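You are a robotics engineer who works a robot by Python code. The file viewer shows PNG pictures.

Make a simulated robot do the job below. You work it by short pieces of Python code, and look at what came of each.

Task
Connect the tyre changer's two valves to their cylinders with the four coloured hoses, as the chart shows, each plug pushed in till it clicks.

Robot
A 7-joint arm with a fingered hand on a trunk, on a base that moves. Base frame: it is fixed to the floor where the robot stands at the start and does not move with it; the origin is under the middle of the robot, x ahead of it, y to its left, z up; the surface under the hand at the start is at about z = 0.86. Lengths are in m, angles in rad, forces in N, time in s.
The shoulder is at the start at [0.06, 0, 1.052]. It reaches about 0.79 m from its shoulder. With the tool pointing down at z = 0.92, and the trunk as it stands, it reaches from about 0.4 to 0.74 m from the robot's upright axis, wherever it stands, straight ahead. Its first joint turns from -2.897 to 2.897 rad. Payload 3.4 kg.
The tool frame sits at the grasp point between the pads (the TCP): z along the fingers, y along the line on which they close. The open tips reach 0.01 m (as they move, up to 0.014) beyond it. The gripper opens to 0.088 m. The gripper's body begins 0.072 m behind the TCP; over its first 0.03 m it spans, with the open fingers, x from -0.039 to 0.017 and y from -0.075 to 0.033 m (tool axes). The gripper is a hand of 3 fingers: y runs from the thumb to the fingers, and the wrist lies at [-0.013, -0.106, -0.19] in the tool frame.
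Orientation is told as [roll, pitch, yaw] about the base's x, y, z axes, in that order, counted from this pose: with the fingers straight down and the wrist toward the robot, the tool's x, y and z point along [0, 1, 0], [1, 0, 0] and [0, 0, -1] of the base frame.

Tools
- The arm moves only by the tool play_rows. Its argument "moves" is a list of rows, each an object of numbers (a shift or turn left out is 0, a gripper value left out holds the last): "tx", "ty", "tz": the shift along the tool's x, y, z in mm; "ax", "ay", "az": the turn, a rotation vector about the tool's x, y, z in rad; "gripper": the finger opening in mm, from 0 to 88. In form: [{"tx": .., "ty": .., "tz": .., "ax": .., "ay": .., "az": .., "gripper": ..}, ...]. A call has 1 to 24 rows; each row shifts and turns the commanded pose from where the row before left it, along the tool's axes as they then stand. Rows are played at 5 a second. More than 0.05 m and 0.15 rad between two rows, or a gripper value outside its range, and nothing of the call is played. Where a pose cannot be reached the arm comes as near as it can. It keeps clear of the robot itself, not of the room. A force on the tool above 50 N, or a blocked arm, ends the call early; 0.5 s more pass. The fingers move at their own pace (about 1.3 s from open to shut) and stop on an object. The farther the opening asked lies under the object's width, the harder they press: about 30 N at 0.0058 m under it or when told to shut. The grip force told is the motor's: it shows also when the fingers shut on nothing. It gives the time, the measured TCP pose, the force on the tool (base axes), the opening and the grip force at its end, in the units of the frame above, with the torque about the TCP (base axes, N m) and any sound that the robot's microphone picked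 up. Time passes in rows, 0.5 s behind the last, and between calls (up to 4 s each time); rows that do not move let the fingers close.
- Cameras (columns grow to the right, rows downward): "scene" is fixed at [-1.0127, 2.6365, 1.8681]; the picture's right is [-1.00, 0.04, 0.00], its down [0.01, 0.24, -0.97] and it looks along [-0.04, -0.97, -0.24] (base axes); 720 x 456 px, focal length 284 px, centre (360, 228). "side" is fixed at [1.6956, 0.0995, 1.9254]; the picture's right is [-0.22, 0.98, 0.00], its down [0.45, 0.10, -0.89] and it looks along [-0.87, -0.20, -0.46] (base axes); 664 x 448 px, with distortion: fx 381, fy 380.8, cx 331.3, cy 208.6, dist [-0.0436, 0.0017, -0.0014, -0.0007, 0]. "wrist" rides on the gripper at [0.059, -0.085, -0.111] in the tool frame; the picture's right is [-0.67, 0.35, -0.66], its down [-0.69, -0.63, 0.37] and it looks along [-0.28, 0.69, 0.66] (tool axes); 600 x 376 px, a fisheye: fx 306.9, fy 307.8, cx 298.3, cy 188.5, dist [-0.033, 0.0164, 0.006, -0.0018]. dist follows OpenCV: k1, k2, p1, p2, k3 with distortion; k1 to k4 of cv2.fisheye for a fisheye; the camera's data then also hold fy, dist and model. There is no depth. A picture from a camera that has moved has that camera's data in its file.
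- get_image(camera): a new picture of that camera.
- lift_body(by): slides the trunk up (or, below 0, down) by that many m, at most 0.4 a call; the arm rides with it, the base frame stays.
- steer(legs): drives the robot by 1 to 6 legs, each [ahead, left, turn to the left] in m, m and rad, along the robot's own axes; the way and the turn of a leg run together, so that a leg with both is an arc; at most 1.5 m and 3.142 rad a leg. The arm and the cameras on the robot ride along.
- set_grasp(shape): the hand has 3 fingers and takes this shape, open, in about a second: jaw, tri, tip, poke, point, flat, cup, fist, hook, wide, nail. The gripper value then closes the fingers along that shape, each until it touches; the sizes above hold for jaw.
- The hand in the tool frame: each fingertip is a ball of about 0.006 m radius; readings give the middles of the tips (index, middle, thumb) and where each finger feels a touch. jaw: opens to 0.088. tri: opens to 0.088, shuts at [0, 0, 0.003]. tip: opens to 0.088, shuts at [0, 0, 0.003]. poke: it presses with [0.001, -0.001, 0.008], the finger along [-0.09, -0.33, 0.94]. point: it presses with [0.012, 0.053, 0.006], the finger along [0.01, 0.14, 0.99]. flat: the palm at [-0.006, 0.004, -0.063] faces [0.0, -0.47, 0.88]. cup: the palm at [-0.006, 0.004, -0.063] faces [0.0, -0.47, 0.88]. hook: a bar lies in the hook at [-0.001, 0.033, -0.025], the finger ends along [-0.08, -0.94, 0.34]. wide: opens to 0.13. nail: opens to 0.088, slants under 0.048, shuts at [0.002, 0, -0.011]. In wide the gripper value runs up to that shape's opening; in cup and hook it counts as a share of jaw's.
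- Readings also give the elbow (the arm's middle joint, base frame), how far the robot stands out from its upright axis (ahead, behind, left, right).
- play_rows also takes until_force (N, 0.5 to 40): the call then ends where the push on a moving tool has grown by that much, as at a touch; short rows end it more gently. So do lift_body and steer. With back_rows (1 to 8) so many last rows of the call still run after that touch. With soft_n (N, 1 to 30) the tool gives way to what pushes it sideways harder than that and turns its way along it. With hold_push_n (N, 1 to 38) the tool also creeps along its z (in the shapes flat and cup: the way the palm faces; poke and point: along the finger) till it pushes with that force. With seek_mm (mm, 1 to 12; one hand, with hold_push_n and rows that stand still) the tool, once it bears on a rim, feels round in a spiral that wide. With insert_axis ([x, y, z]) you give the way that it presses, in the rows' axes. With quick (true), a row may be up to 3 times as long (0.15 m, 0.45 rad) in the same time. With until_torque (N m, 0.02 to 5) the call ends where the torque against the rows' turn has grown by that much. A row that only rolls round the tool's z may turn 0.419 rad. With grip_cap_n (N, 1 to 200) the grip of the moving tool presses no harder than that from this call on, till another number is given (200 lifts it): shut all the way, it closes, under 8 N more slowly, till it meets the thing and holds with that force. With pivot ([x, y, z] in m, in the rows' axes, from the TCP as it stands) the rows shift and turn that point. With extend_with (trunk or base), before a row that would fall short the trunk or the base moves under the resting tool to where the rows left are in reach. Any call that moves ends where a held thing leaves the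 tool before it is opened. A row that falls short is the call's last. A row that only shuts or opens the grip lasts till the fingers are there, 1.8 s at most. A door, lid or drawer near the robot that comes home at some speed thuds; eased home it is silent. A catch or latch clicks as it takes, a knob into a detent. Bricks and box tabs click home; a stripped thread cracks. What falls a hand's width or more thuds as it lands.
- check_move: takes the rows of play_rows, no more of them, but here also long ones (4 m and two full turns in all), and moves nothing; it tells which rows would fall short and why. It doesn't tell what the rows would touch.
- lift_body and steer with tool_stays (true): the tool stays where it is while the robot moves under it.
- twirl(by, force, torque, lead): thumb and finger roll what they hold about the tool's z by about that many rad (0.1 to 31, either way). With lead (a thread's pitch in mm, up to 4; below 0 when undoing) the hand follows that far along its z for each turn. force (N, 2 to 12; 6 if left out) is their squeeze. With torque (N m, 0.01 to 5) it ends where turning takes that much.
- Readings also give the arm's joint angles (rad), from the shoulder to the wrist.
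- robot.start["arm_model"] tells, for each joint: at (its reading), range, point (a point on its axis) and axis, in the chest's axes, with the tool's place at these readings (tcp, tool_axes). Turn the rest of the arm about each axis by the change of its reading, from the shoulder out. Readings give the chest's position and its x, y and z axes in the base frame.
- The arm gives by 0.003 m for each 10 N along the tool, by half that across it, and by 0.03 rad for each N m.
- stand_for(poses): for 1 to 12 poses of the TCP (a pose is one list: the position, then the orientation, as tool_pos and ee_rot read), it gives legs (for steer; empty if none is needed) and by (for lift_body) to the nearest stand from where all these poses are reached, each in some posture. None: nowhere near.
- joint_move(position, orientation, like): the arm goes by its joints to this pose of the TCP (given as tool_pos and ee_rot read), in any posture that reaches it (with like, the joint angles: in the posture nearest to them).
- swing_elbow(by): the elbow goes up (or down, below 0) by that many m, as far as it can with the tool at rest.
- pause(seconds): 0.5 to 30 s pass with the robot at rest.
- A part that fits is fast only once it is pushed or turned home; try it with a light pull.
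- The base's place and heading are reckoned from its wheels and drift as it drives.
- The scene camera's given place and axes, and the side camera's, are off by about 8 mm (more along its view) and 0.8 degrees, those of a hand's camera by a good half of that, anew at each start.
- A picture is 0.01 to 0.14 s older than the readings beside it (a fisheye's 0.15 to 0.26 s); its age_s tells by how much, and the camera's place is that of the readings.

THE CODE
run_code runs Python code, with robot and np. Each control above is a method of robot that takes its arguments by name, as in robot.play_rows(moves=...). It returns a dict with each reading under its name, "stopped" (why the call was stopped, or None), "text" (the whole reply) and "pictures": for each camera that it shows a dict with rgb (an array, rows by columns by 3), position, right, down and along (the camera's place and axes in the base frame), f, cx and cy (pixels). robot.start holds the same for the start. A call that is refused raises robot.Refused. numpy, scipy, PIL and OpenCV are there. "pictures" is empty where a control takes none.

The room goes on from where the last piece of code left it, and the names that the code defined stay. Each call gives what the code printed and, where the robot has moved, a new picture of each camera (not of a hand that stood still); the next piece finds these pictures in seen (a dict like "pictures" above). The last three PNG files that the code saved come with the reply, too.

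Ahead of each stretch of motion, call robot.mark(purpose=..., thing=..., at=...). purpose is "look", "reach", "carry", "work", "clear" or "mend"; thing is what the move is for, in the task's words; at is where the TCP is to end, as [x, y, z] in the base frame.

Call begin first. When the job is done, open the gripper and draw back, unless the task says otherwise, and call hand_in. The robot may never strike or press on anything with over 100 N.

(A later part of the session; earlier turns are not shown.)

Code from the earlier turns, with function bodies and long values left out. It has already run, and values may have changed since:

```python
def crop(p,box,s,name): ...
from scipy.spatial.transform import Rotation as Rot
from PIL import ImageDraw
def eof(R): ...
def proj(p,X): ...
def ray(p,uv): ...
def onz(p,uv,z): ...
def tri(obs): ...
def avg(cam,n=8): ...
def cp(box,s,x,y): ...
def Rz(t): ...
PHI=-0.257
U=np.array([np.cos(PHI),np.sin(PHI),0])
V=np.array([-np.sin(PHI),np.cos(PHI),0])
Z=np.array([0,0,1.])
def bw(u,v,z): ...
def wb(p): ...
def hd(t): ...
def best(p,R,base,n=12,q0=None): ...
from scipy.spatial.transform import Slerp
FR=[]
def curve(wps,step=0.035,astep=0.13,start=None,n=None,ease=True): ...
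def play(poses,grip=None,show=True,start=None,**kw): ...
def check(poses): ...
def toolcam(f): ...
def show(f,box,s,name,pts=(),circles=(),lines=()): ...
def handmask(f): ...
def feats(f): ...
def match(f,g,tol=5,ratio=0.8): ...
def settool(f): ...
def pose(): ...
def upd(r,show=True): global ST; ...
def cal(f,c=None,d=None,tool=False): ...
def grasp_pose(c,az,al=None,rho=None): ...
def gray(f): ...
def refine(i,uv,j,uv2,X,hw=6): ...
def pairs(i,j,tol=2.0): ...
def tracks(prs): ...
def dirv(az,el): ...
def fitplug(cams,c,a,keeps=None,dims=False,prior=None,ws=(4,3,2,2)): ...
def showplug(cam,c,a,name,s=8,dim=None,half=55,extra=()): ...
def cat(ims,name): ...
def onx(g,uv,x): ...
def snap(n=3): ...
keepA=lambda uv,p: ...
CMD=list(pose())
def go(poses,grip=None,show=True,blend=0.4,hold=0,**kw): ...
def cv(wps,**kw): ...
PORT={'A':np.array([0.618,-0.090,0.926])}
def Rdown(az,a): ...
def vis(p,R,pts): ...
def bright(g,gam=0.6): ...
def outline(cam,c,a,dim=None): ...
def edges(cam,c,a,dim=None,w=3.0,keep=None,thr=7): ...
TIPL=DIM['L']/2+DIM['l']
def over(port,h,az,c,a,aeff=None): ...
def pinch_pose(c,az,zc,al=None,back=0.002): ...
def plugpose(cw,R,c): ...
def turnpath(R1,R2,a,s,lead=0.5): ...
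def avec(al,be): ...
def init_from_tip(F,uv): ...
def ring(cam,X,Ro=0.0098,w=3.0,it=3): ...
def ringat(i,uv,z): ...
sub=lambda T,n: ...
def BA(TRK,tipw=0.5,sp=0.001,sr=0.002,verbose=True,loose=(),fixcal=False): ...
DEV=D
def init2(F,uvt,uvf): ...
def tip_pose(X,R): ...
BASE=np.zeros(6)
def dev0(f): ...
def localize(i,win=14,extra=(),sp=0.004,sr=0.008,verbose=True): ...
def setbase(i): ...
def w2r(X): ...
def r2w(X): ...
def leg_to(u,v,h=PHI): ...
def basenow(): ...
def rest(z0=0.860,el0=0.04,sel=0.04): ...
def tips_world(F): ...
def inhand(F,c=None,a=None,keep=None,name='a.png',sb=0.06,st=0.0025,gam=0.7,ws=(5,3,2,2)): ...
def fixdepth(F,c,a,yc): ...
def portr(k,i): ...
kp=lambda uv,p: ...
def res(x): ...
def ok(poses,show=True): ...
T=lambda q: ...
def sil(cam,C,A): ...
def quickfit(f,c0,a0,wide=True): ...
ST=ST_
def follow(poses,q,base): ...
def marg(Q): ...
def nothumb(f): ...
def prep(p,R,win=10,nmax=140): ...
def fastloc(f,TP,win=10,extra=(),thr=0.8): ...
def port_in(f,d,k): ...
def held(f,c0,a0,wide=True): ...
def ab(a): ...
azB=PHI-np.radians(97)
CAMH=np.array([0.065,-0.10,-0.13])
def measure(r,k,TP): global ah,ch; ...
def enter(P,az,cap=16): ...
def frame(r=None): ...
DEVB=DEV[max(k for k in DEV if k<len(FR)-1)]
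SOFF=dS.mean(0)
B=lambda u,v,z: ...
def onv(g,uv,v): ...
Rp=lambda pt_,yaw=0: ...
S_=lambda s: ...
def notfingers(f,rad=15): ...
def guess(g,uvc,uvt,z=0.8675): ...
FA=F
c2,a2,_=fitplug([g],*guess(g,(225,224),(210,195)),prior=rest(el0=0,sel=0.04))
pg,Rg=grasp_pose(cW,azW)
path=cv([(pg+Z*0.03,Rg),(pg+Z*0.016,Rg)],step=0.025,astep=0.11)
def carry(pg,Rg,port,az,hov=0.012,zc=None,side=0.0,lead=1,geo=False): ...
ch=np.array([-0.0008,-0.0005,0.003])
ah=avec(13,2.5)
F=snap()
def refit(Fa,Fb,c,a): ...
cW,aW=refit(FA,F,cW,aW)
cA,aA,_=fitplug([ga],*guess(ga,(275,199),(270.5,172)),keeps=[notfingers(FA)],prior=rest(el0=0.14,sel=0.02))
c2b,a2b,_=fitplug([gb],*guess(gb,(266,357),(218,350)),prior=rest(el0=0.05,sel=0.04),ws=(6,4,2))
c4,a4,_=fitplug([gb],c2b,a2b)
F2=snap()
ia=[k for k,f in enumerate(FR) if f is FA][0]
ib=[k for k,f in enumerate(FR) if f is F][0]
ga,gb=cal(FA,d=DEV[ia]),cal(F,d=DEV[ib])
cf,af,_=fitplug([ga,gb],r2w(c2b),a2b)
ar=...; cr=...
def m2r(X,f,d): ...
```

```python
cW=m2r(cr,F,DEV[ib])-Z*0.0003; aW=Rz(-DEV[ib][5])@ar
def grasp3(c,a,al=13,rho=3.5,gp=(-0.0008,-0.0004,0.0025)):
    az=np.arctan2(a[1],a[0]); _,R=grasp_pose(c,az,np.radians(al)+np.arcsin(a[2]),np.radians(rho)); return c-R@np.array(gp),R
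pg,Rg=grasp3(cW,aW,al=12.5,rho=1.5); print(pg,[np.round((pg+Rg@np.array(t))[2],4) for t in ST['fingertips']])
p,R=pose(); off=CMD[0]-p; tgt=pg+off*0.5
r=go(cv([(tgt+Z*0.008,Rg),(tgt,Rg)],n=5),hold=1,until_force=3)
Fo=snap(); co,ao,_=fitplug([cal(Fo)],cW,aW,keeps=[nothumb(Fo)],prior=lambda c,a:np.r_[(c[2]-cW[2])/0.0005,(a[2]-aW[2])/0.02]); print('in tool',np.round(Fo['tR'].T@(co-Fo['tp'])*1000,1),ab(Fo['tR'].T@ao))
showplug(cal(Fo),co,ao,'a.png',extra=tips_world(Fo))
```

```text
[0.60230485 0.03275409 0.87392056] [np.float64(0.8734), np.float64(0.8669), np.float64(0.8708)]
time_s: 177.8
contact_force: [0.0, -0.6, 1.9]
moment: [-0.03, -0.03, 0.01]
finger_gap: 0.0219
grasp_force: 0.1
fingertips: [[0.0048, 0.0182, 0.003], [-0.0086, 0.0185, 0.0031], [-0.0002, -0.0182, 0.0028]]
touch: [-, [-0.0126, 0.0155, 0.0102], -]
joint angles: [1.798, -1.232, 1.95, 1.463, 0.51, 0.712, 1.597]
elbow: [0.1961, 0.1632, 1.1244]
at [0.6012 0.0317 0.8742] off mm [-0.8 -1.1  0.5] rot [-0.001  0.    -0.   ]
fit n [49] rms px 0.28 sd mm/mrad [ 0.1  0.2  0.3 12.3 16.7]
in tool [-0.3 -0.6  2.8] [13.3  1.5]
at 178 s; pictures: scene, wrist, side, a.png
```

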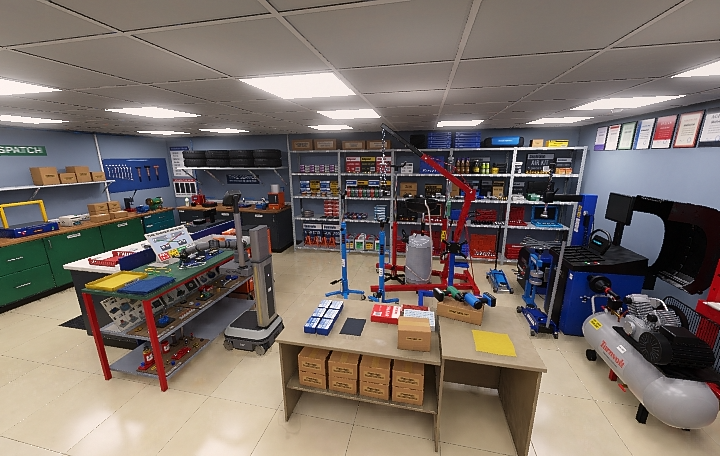

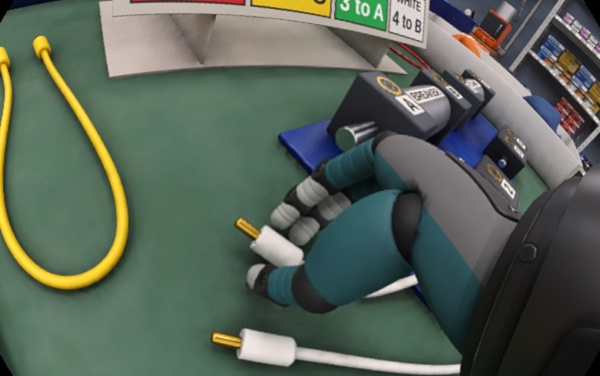

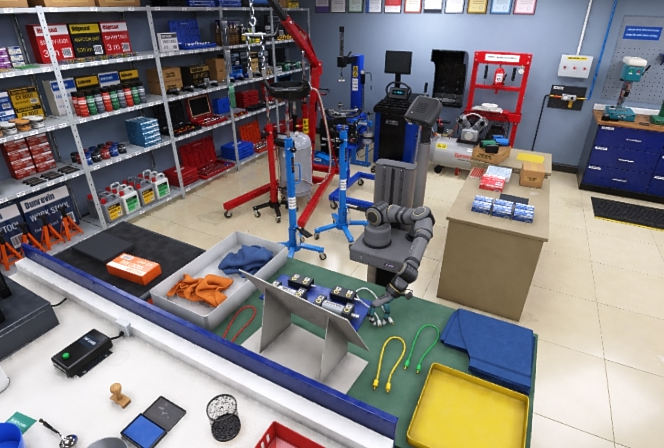

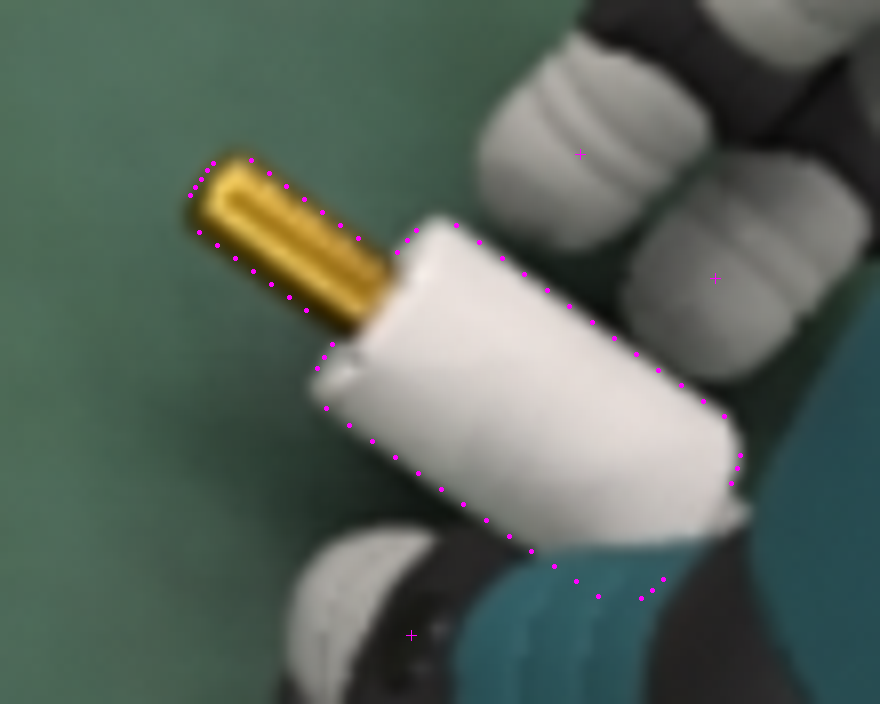

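```python
def measure(k,TP,wide=True,ext=0.0):
    global ch,ah
    f=frame(); c,a,info=held(f,ch,ah,wide); d,n,sd=fastloc(f,TP); DEV[len(FR)-1]=d; P=port_in(f,d,k)
    good=info[1]>22 and info[2]>0.6 and 0.004<ST['finger_gap']<0.014 and n>15
    tip=f['tp']+f['tR']@(c+a*TIPL)
    print('held',np.round(c*1000,1),ab(a),info,'| loc',n,np.round(d*1000,1),'| tip-port',np.round((tip-P)*1000,1),'axis',np.round(f['tR']@a,3),'good',good)
    f['fit']=(c,a,P)
    if good:
        a2=a+ext*(a-ah); ch,ah=c+ext*(c-ch),a2/np.linalg.norm(a2)
    return f,P,tip,good
def Rfor(az,amin=8):
    al,be=ab(ah); return Rdown(az,avec(max(al,amin),be))
def enter(P,az,cap,h0=0.004,amin=8):
    R=Rfor(az,amin); r=go([tip_pose(P+Z*h,R) for h in (h0,-0.001,-0.006,-0.010,-0.014)],grip=0,grip_cap_n=cap,until_force=3)
    p,R=pose(); dep=(P-p-R@(ch+ah*TIPL))[2]; print('depth mm',round(dep*1000,1)); return r,dep
def view(f,name=None,s=6):
    c,a,P=f['fit']; return showplug(bright(cal(f,tool=True)),c,a,name,s=s,extra=[f['tR'].T@(P+0.0112*hd(t)-f['tp']) for t in np.arange(0,6.28,0.785)])
def deliver(full,k,az,TP,cap=9,amin=8):
    shots=[]; r=go(full,grip=0,hold=1,grip_cap_n=cap,blend=0.8)
    if r['stopped']: return shots,None,None
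    f,P,tip,good=measure(k,TP,ext=0.4); shots.append(f); dep=None
    if good and (np.linalg.norm((tip-P)[:2])>0.006 or Rot.from_matrix(Rfor(az,amin)@f['tR'].T).magnitude()>0.14):
        go(cv([tip_pose(P+Z*0.007,Rfor(az,amin))],step=0.012,astep=0.13,ease=False),grip=0,hold=1,grip_cap_n=cap,blend=0.8,show=False)
        f,P,tip,good=measure(k,TP,False,0.3); shots.append(f)
    if good:
        r,dep=enter(P,az,cap,amin=amin)
        if dep<0.0035 and 'left the tool' not in (r['stopped'] or ''):
            p,R=pose(); go([(p+Z*0.004,R)],grip=0,grip_cap_n=cap,show=False,hold=1,blend=0.8)
            f,P,tip,good=measure(k,TP,False,0.3); shots.append(f)
            if good: r,dep=enter(P,az,cap,0.002,amin)
        f=frame(); f['fit']=(ch,ah,P); shots.append(f)
    return shots,P,dep
ch=np.array([-0.0003,-0.0005,0.0026]); ah=avec(13,2)
p,R=pose(); full=cv(carry(p,R,port_in(dict(tp=PORT['B']),DEVB,'B'),azB,hov=0.011,geo=True),step=0.042,astep=0.143); TP=prep(*full[-1])[::2]
print(len(full),len(TP),ok(full))
r=upd(robot.play_rows(moves=[{'tz':0.4,'gripper':0}],grip_cap_n=8))
Fc=frame(); c,a,info=held(Fc,ch,ah,False); print(np.round(c*1000,1),ab(a),info); Fc['fit']=(c,a,PORT['B']); shots=[]
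if 0.0015<c[2]<0.0033 and info[1]>25 and -0.002<c[0]<0.0012:
    ch,ah=c,a; CMD[:]=list(pose())
    robot.mark(purpose='carry',thing='plug of the white hose to port B',at=[float(x) for x in full[-1][0]-Z*0.024])
    shots,P,dep=deliver(full,'B',azB,TP)
cat([view(f,s=4) for f in [Fc]+shots],'a.png')
```

```text
16 133 True
time_s: 179.1
tool_pos: [0.6029, 0.0329, 0.8733]
ee_rot: [0.389, -0.024, -1.33]
contact_force: [0.1, 0.1, 1.6]
moment: [-0.02, -0.01, -0.05]
finger_gap: 0.0103
grasp_force: 5.8
fingertips: [[0.0062, 0.0115, 0.003], [-0.0093, 0.0105, 0.0033], [0.0004, -0.0113, 0.0019]]
touch: [[0.0065, 0.0073, 0.0031], [-0.0108, 0.0065, 0.0046], [-0.0003, -0.0073, 0.0018]]
joint angles: [1.798, -1.23, 1.95, 1.464, 0.51, 0.712, 1.597]
elbow: [0.1961, 0.1632, 1.1244]
robot x, y, heading: [-0.0069, -0.0253, -0.26]
chest position: [-0.0059, -0.0258, 1.0507]
fit n [40] rms px 0.27 sd mm/mrad [ 0.1  0.2  0.4 15.6 25. ]
[ 0.2 -0.5  1.8] [13.5  1.3] (array([ 2. ,  0.3, -0.8]), 32.9, 1.0, array([ 0.2, -0.3, -0.8]))
time_s: 182.5
contact_force: [-1.2, 0.1, -0.6]
moment: [-0.01, 0.03, -0.01]
finger_gap: 0.0
grasp_force: 3.2
fingertips: [[0.0051, 0.0049, 0.0032], [-0.0088, 0.0046, 0.0028], [-0.0002, -0.0051, 0.0035]]
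joint angles: [2.21, -1.302, 1.915, 1.093, -0.089, 0.979, 0.401]
elbow: [0.2675, 0.0913, 1.109]
stopped in row 15: the held thing left the tool; the commanded pose is now the measured one
at [ 0.5945 -0.1771  0.9761] off mm [ 3.1 29.7 13.3] rot [ 0.222 -0.264 -0.14 ]
at 183 s; pictures: scene, wrist, side, a.png
```

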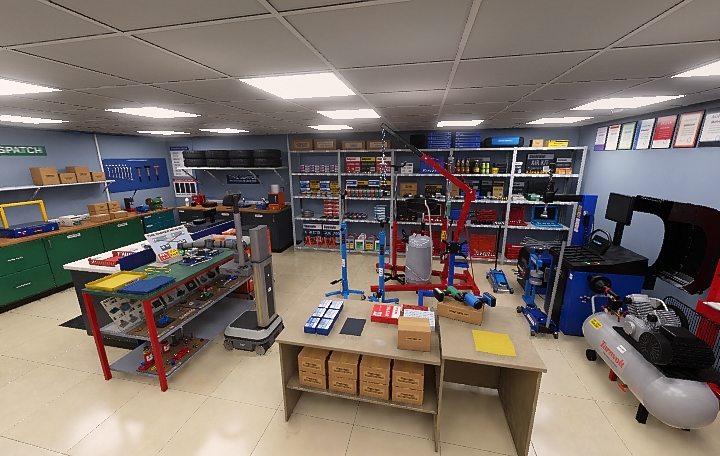

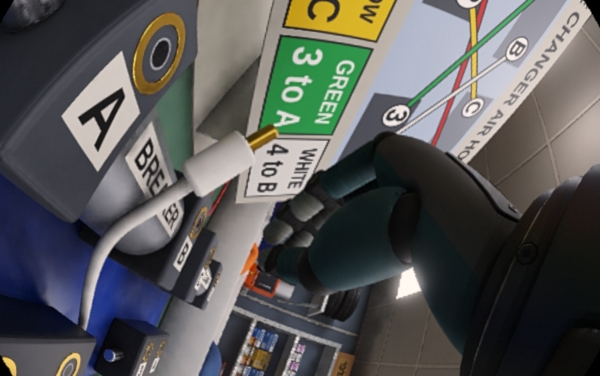

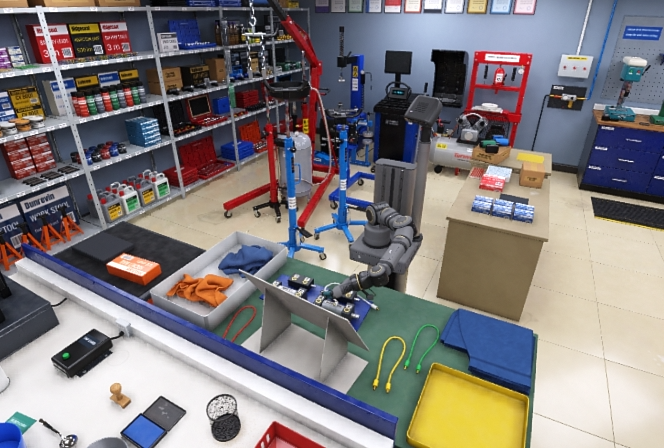

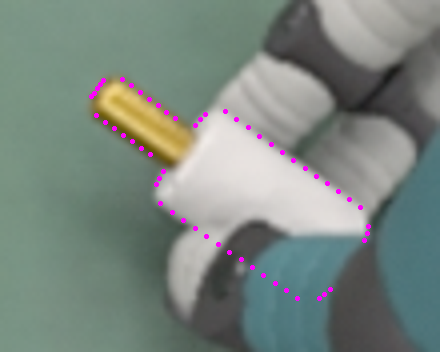

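```python
F=snap(); S=avg('side',8); SC=avg('scene',6)
crop(S,(300,260,420,344),10,'a.png')
crop(bright(F),(0,0,600,376),2,'b.png')
crop(SC,(140,230,230,290),12,'c.png')
```

```text
at 183 s; pictures: a.png, b.png, c.png
```

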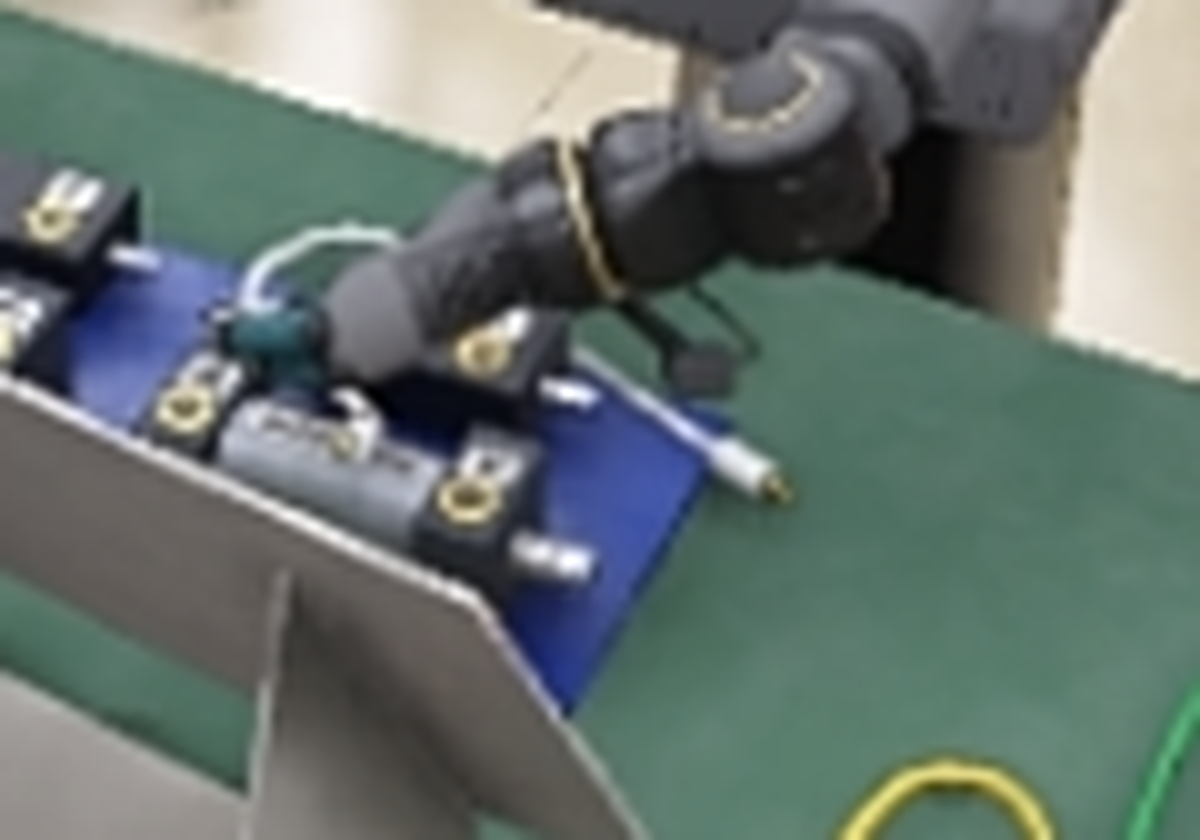

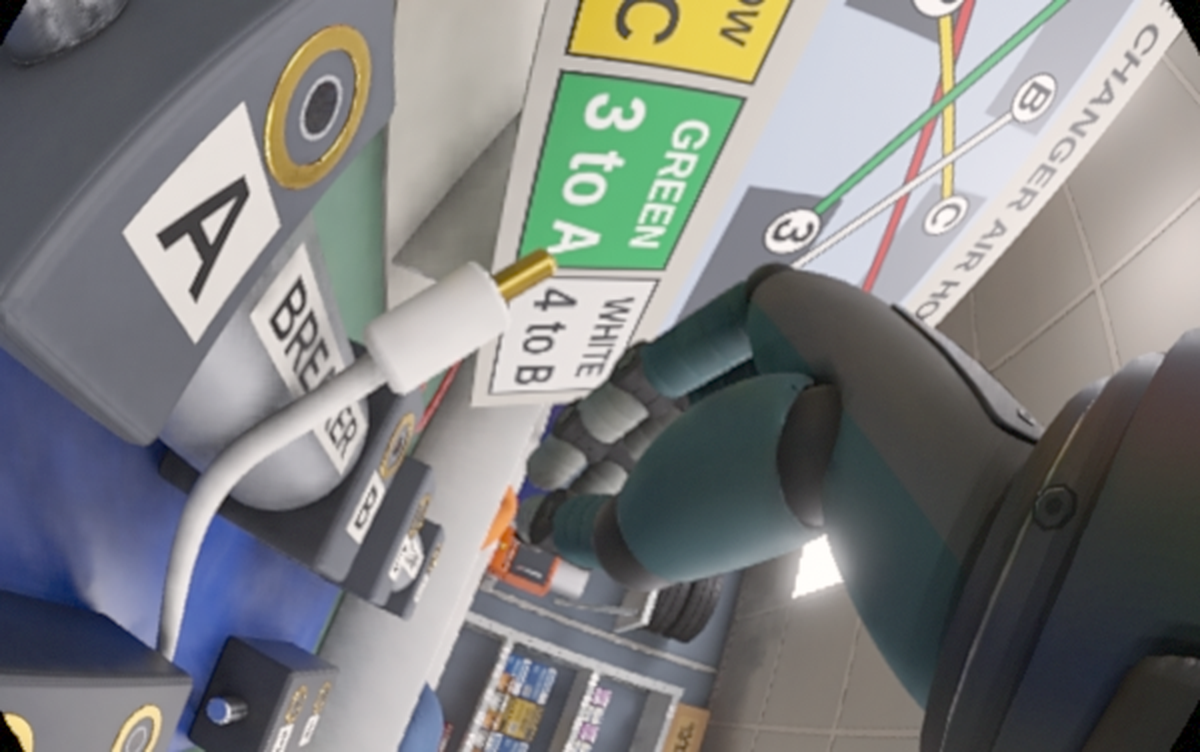

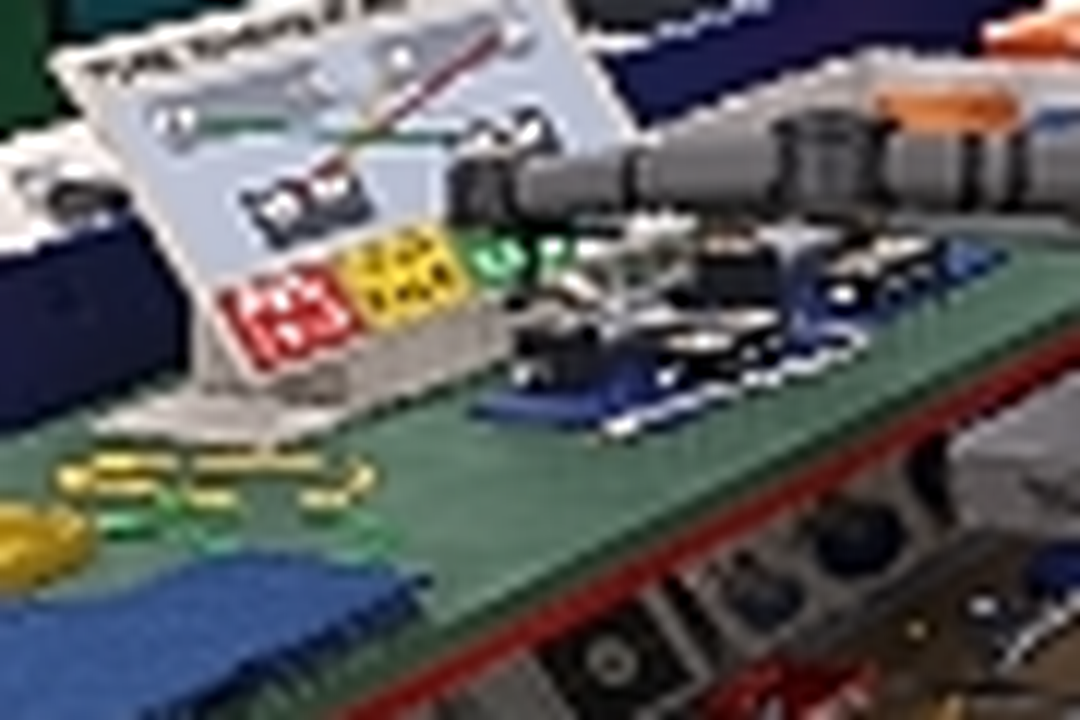

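```python
i=len(FR)-1; d=localize(i); g=cal(F,d=d); FA=F; ia=i
S2=dict(S); S2['cx']+=SOFF[0]; S2['cy']+=SOFF[1]
Xc,e=tri([(g,(219,163)),(S2,cp((300,260,420,344),10,358,425))]); Xt,e2=tri([(g,(275,131)),(S2,cp((300,260,420,344),10,345,448))]); print(wb(Xc),e,wb(Xt),e2)
rr=ray(g,(219,163)); rt=ray(g,(276,131))
for D,dt in ((0.088,0.0),(0.088,0.008),(0.088,-0.008)):
    c0=g['position']+rr*D; t0=g['position']+rt*(D+dt); a0=(t0-c0)/np.linalg.norm(t0-c0)
    c,a,_=fitplug([g],c0,a0,ws=(6,5,3,2,2)); print(np.round(wb(c),4),np.round([a@U,a@V,a[2]],3))
showplug(g,c,a,'a.png',s=6,half=75); cP,aP=c,a
print('second',wb(onz(S2,cp((300,260,420,344),10,745,467),0.873)),wb(onz(S2,cp((300,260,420,344),10,790,496),0.873)))
```

```text
localized 105 inl 16 med px 1.93 dev [ -5.   -4.3  -4.1 -12.7  12.   38.2] sd [0.6 0.4 0.3 1.9 1.9 4.1] extra []
[0.61960627 0.02289506 0.94174601] [array([2.6, 4.8]), array([0.1, 0.5])] [0.6414405  0.02767237 0.9538187 ] [array([-1.5, -2.9]), array([-0.1, -0.3])]
fit n [30] rms px 0.61 sd mm/mrad [ 0.2  0.7  0.1 73.9 20.2]
[0.61   0.0433 0.9456] [0.654 0.312 0.689]
fit n [40] rms px 0.58 sd mm/mrad [ 0.1  0.3  0.1 11.2  6.9]
[0.6065 0.0459 0.9485] [0.847 0.145 0.511]
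fit n [31] rms px 0.57 sd mm/mrad [ 0.2  0.4  0.1 28.6  5.8]
[0.6098 0.0439 0.9457] [0.718 0.267 0.643]
second [0.49821573 0.13523277 0.873     ] [0.5056963  0.15752431 0.873     ]
at 183 s; pictures: a.png
```

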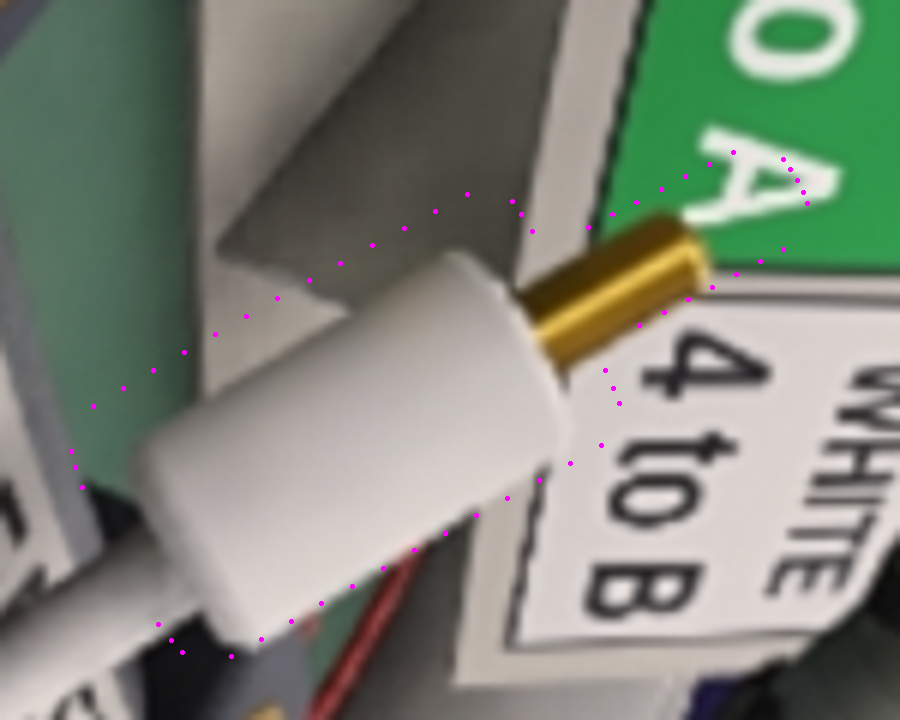

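```python
F=snap(); FA=F; ia=len(FR)-1; print(F['tp'],FR[-2]['tp'])
TPx=prep(F['tp'],F['tR'],win=22); d,n,sd=fastloc(F,TPx,win=22,thr=0.85); print(len(TPx),n,np.round(d*1000,1),np.round(sd*1000,1)); DEV[ia]=d
g=cal(F,d=d); print(proj(g,PORT['A']),proj(g,PORT['B']))
rr=ray(g,(219,163)); rt=ray(g,(276,131))
for D,dt in ((0.118,0.0),(0.118,0.008),(0.118,-0.008)):
    c0=g['position']+rr*D; t0=g['position']+rt*(D+dt); a0=(t0-c0)/np.linalg.norm(t0-c0)
    c,a,_=fitplug([g],c0,a0,ws=(6,5,3,2,2)); print(np.round(wb(c),4),np.round([a@U,a@V,a[2]],3))
showplug(g,c,a,'a.png',s=6,half=75); cP,aP=c,a
```

```text
[ 0.59454808 -0.1771283   0.97612384] [ 0.59454808 -0.1771283   0.97612384]
259 17 [ -2.8  -5.4  -4.3 -11.4  10.5  28.8] [0.6 0.8 0.3 1.8 1.9 3.9]
[160.38097428  59.40705834] [206.09700303 224.34089878]
fit n [53] rms px 0.32 sd mm/mrad [ 0.1  0.4  0.1 14.4  4.9]
[0.6206 0.027  0.9409] [0.805 0.154 0.573]
fit n [53] rms px 0.32 sd mm/mrad [ 0.1  0.4  0.1 12.8  7.2]
[0.6206 0.027  0.9409] [0.805 0.154 0.573]
fit n [53] rms px 0.44 sd mm/mrad [ 0.2  0.4  0.1 25.8  3.1]
[0.6221 0.0247 0.9402] [0.493 0.563 0.663]
at 183 s; pictures: a.png
```

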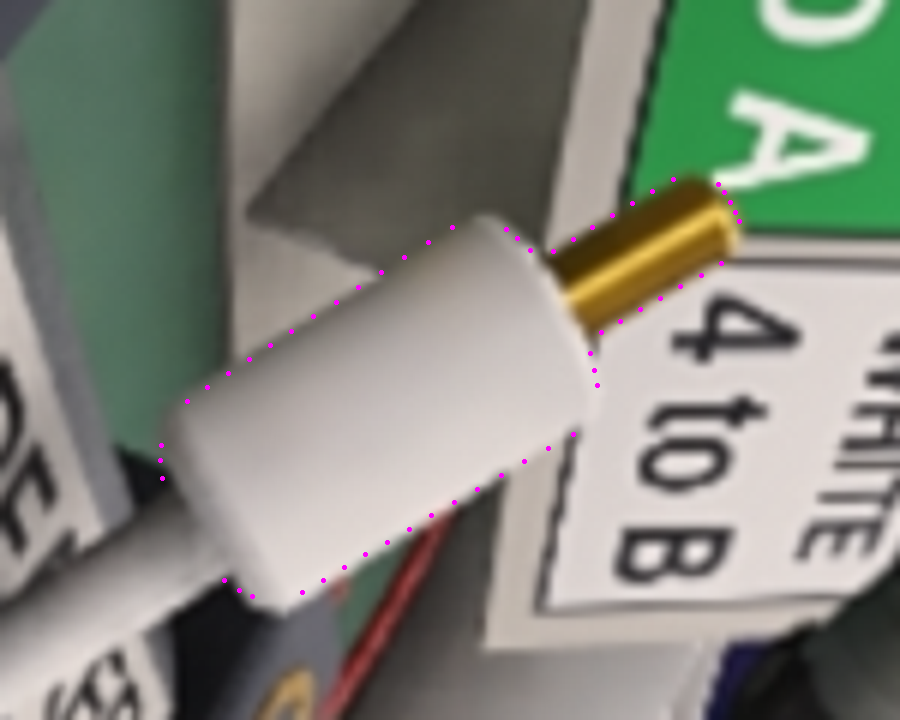

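```python
g0=cal(F,d=dev0(F)); im=show(bright(g0,0.8),(0,0,600,376),2,None,pts=list(PORT.values())); dd=ImageDraw.Draw(im)
for x,T_,uv in TPx: dd.ellipse([uv[0]*2-1,uv[1]*2-1,uv[0]*2+2,uv[1]*2+2],fill=(0,255,255))
im.save('a.png'); print(ST['tool_pos'],ST['ee_rot'],eof(F['tR']),ST['time_s'],BASE)
```

```text
[0.5954, -0.1754, 0.9751] [-1.03, -0.108, -0.524] [-1.02958851 -0.10845812 -0.52416608] 182.5 [-0.00085208 -0.00073194  0.          0.          0.          0.00372909]
at 183 s; pictures: a.png
```

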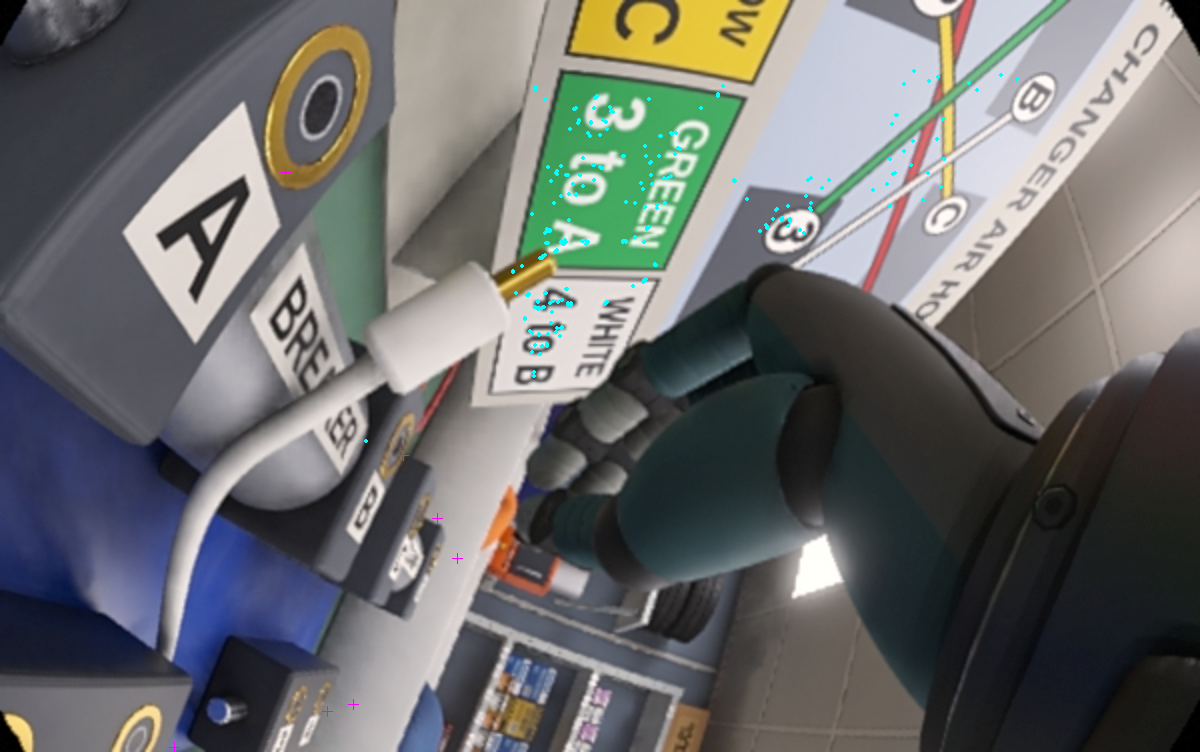

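```python
r=upd(robot.pause(seconds=0.5),False)
F=snap(); FA=F; ia=len(FR)-1; CMD[:]=list(pose()); print(F['tp'])
TPx=prep(F['tp'],F['tR']); d,n,sd=fastloc(F,TPx,thr=0.85); print(len(TPx),n,np.round(d*1000,1),np.round(sd*1000,1)); DEV[ia]=d
g=cal(F,d=d); c,a,_=fitplug([g],bw(0.6206,0.027,0.9409),U*0.805+V*0.154+Z*0.573,ws=(12,10,6,3,2)); print(np.round(wb(c),4),np.round([a@U,a@V,a[2]],3))
showplug(g,c,a,'a.png',s=6,half=75); cP,aP=c,a
crop(bright(F,0.7),(0,0,600,376),2,'b.png')
```

```text
[ 0.59589095 -0.17399267  0.97636426]
282 256 [-0.5  0.8  0.7 -2.3  2.8  1.7] [0.1 0.1 0.1 0.8 0.7 0.9]
fit n [55] rms px 0.3 sd mm/mrad [ 0.1  0.3  0.1 34.7 15.2]
[0.6237 0.0221 0.9408] [0.678 0.419 0.604]
at 183 s; pictures: scene, wrist, side, a.png, b.png
```

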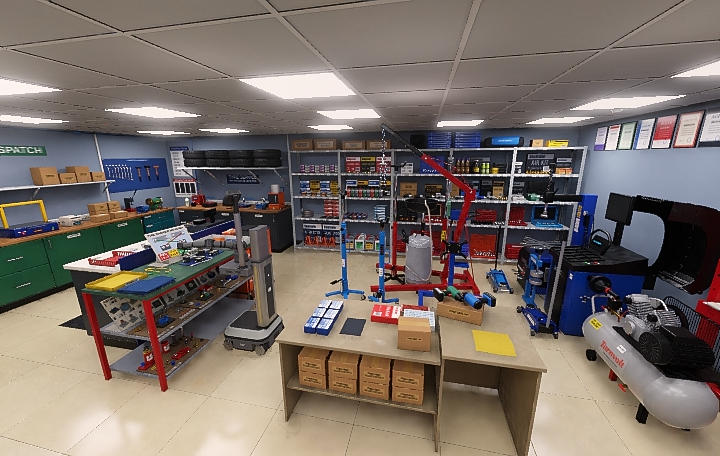

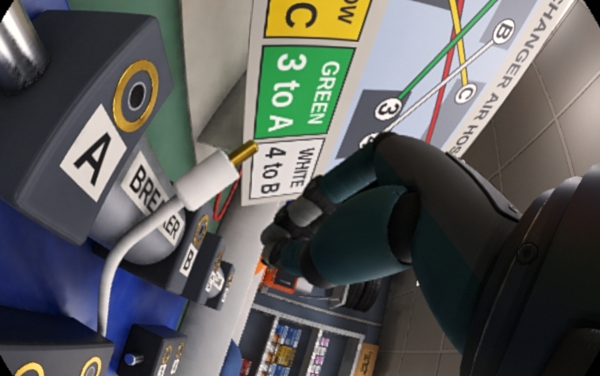

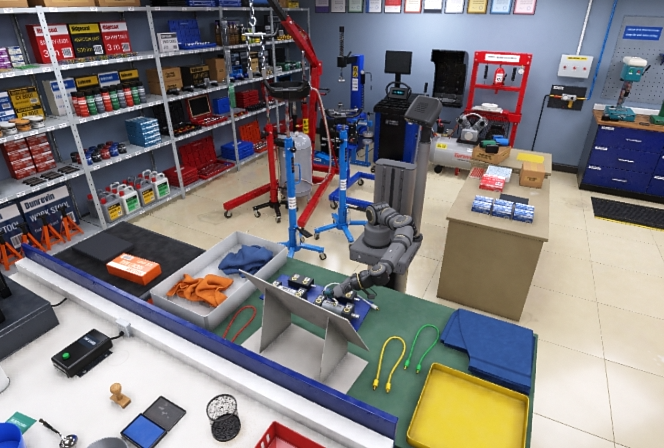

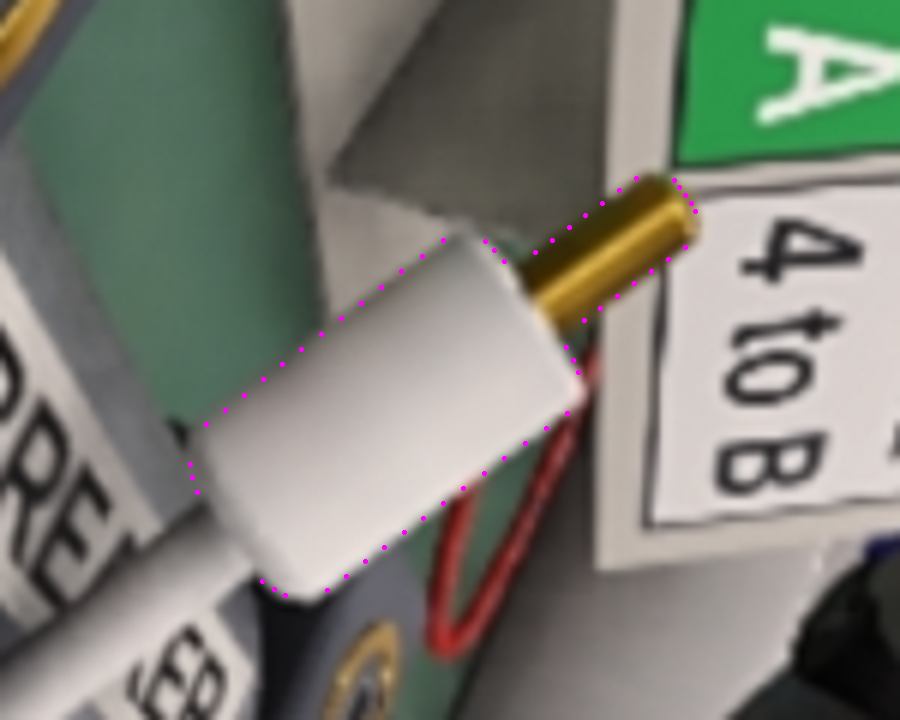

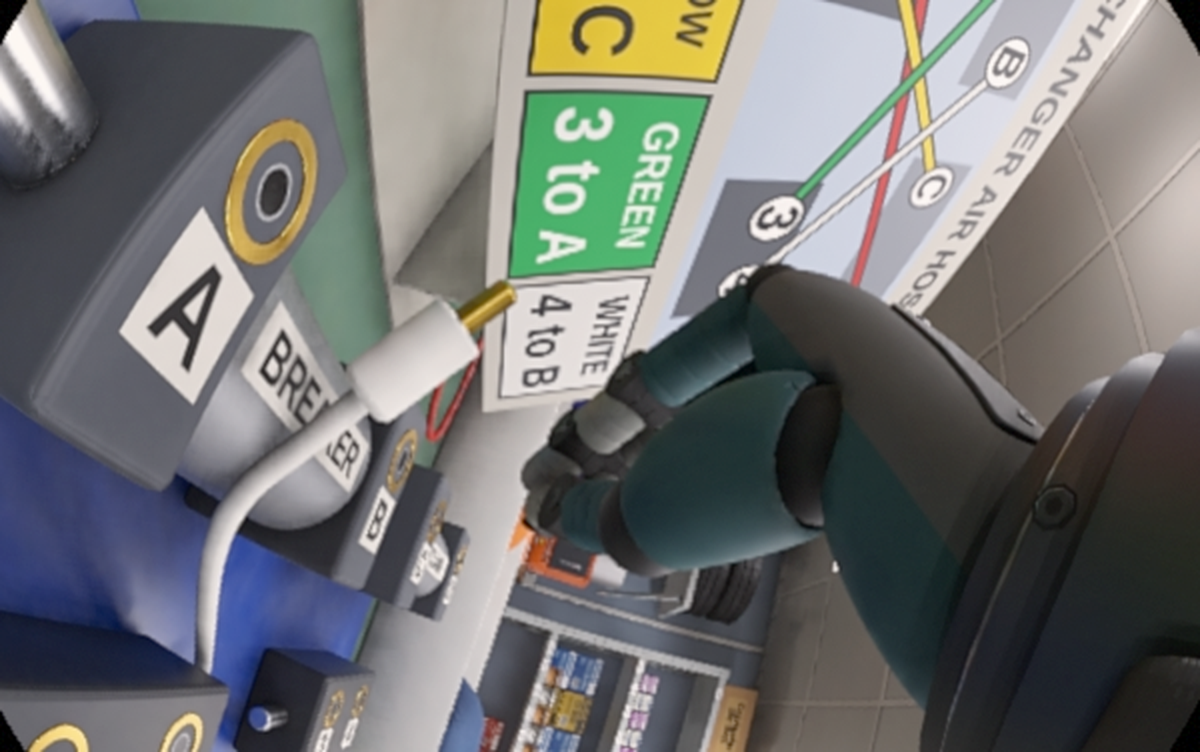

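```python
aP=U*0.75+V*0.28+Z*0.595; aP/=np.linalg.norm(aP); cR=m2r(cP,FA,DEV[ia])
pg,Rg=grasp3(cR,aP,al=16,rho=10,gp=(-0.001,-0.0004,0.0029)); print(wb(pg),wb(Rg[:,2]),wb(Rg[:,1]))
p,R=CMD; S_=lambda s: Slerp([0,1],Rot.from_matrix([R,Rg]))(s).as_matrix(); pre=pg-Rg[:,2]*0.032
path=cv([(p+Z*0.015+V*0.005,S_(0.2)),(pre+Z*0.025,S_(0.8)),(pre,Rg)],step=0.03,astep=0.13)
ch=np.array([-0.001,-0.0005,0.0029]); ah=avec(16,2); PB=port_in(dict(tp=PORT['B']),DEVB,'B')
def swing(pg,Rg,P,az,hov=0.011,rise=0.02):
    R2=Rdown(az,ah); c1=pg+Rg@ch; c2=P+Z*(hov+TIPL); sl=Slerp([0,1],Rot.from_matrix([Rg,R2])); out=[]
    for s in np.linspace(0,1,31)[1:]:
        h=s*s*(3-2*s); c=c1+(c2-c1)*h; c[2]=c1[2]+(c2[2]-c1[2])*(1-(1-s)**3)+rise*np.sin(np.pi*s**0.8); R=sl(s).as_matrix(); out.append((c-R@ch,R))
    return out
full=curve(swing(pg,Rg,PB,azB),start=(pg,Rg),step=0.06,astep=0.24)
print(len(path),len(full),ok(path[1::2]+[(pre,Rg),(pg,Rg)]+full))
for p_,R_ in full: print(np.round(wb(p_+R_@(ch+ah*TIPL)),3),np.round(wb(p_+R_@CAMH),3),np.round(wb(p_+R_@[-0.02,0.05,-0.025]),3),np.round(wb(p_+R_@[-0.013,-0.106,-0.19]),3))
```

```text
[0.62294364 0.02093951 0.9428394 ] [ 0.78131762  0.17916515 -0.59786506] [ 0.34444061 -0.92260879  0.17364818]
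17 11 True
[0.643 0.031 0.962] [0.527 0.119 1.062] [ 0.613 -0.036  0.966] [0.437 0.083 1.046]
[0.644 0.03  0.969] [0.539 0.13  1.07 ] [ 0.618 -0.037  0.989] [0.449 0.089 1.074]
[0.645 0.025 0.973] [0.549 0.137 1.071] [ 0.625 -0.039  1.007] [0.463 0.094 1.094]
[0.644 0.016 0.973] [0.556 0.14  1.064] [ 0.633 -0.041  1.019] [0.477 0.099 1.107]
[0.642 0.006 0.97 ] [0.562 0.141 1.052] [ 0.641 -0.043  1.027] [0.492 0.105 1.112]
[ 0.64  -0.007  0.966] [0.564 0.138 1.035] [ 0.65  -0.045  1.029] [0.506 0.111 1.11 ]
[ 0.637 -0.019  0.96 ] [0.564 0.132 1.015] [ 0.658 -0.046  1.026] [0.518 0.117 1.101]
[ 0.633 -0.031  0.953] [0.56  0.125 0.993] [ 0.665 -0.045  1.019] [0.528 0.123 1.087]
[ 0.629 -0.042  0.946] [0.554 0.117 0.971] [ 0.671 -0.043  1.008] [0.536 0.129 1.067]
[ 0.626 -0.05   0.94 ] [0.545 0.108 0.949] [ 0.676 -0.039  0.994] [0.541 0.137 1.043]
[ 0.624 -0.052  0.938] [0.54  0.104 0.939] [ 0.677 -0.036  0.987] [0.542 0.14  1.031]
at 183 s; pictures: scene, wrist, side
```

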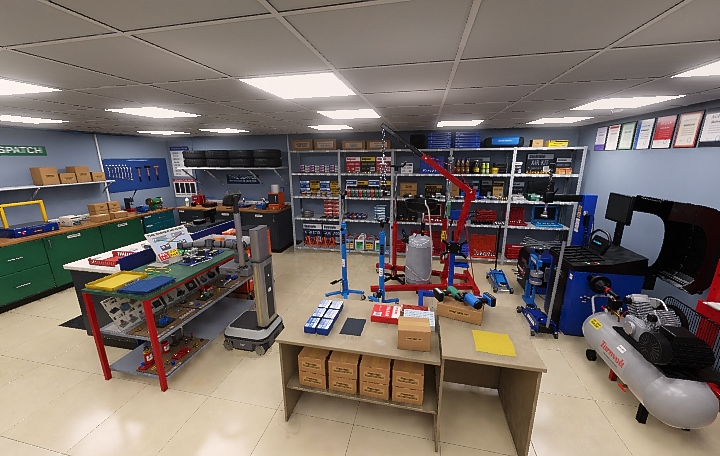

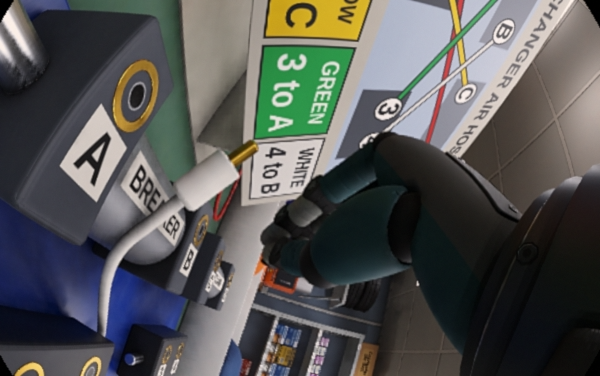

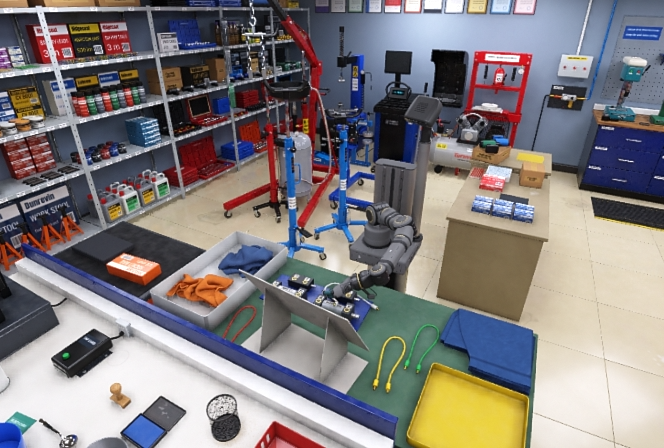

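```python
robot.mark(purpose='mend',thing='plug of the white hose',at=[float(x) for x in pg])
r=go(path,grip=26,hold=2,show=False,grip_cap_n=200)
F=snap(); ib=len(FR)-1; TPx=prep(F['tp'],F['tR']); d,n,sd=fastloc(F,TPx,thr=0.85); print(len(TPx),n,np.round(d*1000,1),np.round(sd*1000,1)); DEV[ib]=d
ga,gb=cal(FA,d=DEV[ia]),cal(F,d=d)
cP2,aP2,_=fitplug([ga,gb],cP,aP,keeps=[None,notfingers(F)],ws=(7,5,3,2,2)); print(np.round(wb(cP2),4),np.round(wb(aP2),3))
cat([showplug(ga,cP2,aP2,None,s=5,half=60),showplug(gb,cP2,aP2,None,s=5,half=60)],'a.png')
```

```text
at [ 0.5806 -0.138   0.9639] off mm [-1.6 -0.8  1.9] rot [ 0.002 -0.003 -0.005]
666 620 [-1.7  1.3 -0.2 -0.8  3.1  3.5] [0.1 0.1 0.2 0.5 0.9 0.7]
fit n [54, 49] rms px 0.25 sd mm/mrad [0.  0.1 0.  5.9 3.9]
[0.6226 0.0244 0.9414] [0.822 0.172 0.542]
at 187 s; pictures: scene, wrist, side, a.png
```

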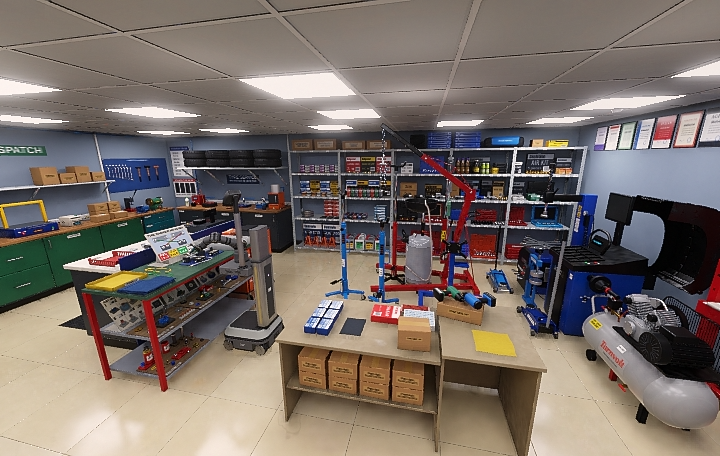

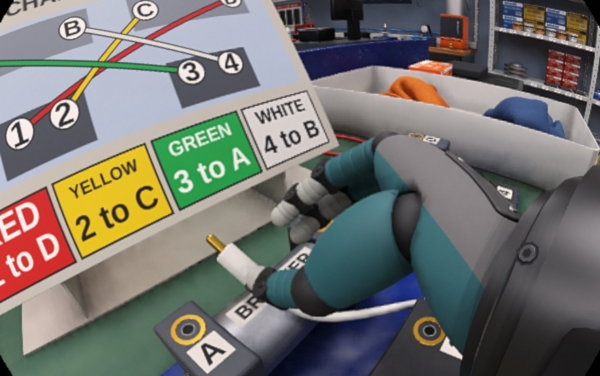

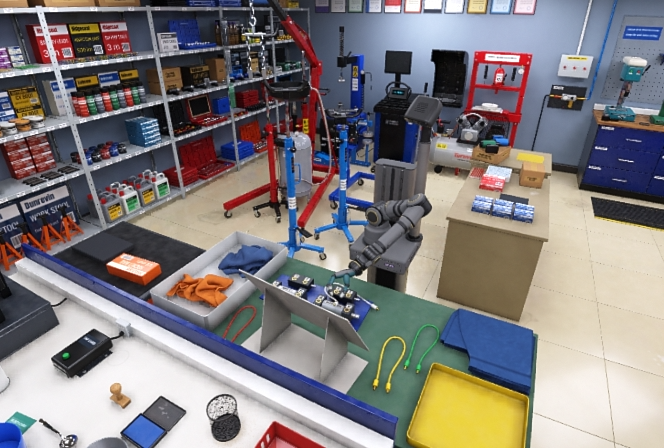

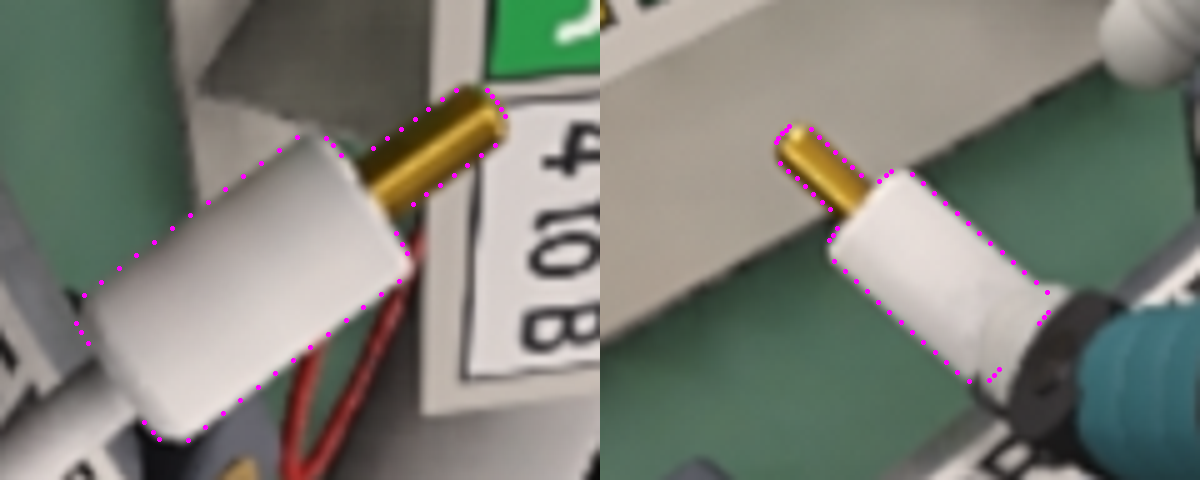

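```python
GPT=np.array([-0.001,-0.0004,0.00245])
cR=m2r(cP2,F,DEV[ib]); aR=Rot.from_rotvec(DEV[ib][3:]).as_matrix().T@aP2
pg,Rg=grasp3(cR,aR,al=16,rho=10,gp=GPT)
p,R=pose(); off=CMD[0]-p
r=go(cv([(pg+off*0.5-Rg[:,2]*0.012,Rg),(pg+off*0.5,Rg)],n=5),hold=2,show=False,blend=0.8)
def intool(c,a):
    F=snap(); TPx=prep(F['tp'],F['tR']); d,n,sd=fastloc(F,TPx,thr=0.85); DEV[len(FR)-1]=d; g=cal(F,d=d)
    c2,a2,_=fitplug([ga,gb,g],c,a,keeps=[None,notfingers(FR[ib]),nothumb(F)],ws=(2,2)); c3,a3,_=fitplug([g],c2,a2,keeps=[nothumb(F)],prior=lambda c_,a_:np.r_[(c_-c2)/0.0004,(a_-a2)/0.01],ws=(2,2))
    Rd=Rot.from_rotvec(d[3:]).as_matrix(); ct=F['tR'].T@(m2r(c3,F,d)-F['tp']); at=F['tR'].T@Rd.T@a3
    print(n,np.round(d*1000,1),'in tool',np.round(ct*1000,2),ab(at),'vs joint fit',np.round((c3-c2)*1000,1),ST['fingertips']); return F,ct,at
F,ct,at=intool(cP2,aP2); showplug(cal(F,tool=True),ct,at,'a.png',extra=ST['fingertips'])
```

```text
at [ 0.6098 -0.1365  0.9438] off mm [ 0.4 -0.8  0.3] rot [-0.001 -0.003 -0.001]
fit n [54, 49, 49] rms px 0.27 sd mm/mrad [0.  0.1 0.  4.6 3.9]
fit n [49] rms px 0.28 sd mm/mrad [0.1 0.2 0.2 6.6 7.5]
540 [-2.5  1.6  1.  -1.6  2.2  3.7] in tool [-1.85 -0.81  3.07] [16.7  6. ] vs joint fit [ 0.1 -0.1 -0.2] [[0.0047, 0.0182, 0.0043], [-0.009, 0.0187, 0.0043], [-0.0003, -0.0196, 0.002]]
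at 189 s; pictures: scene, wrist, side, a.png
```

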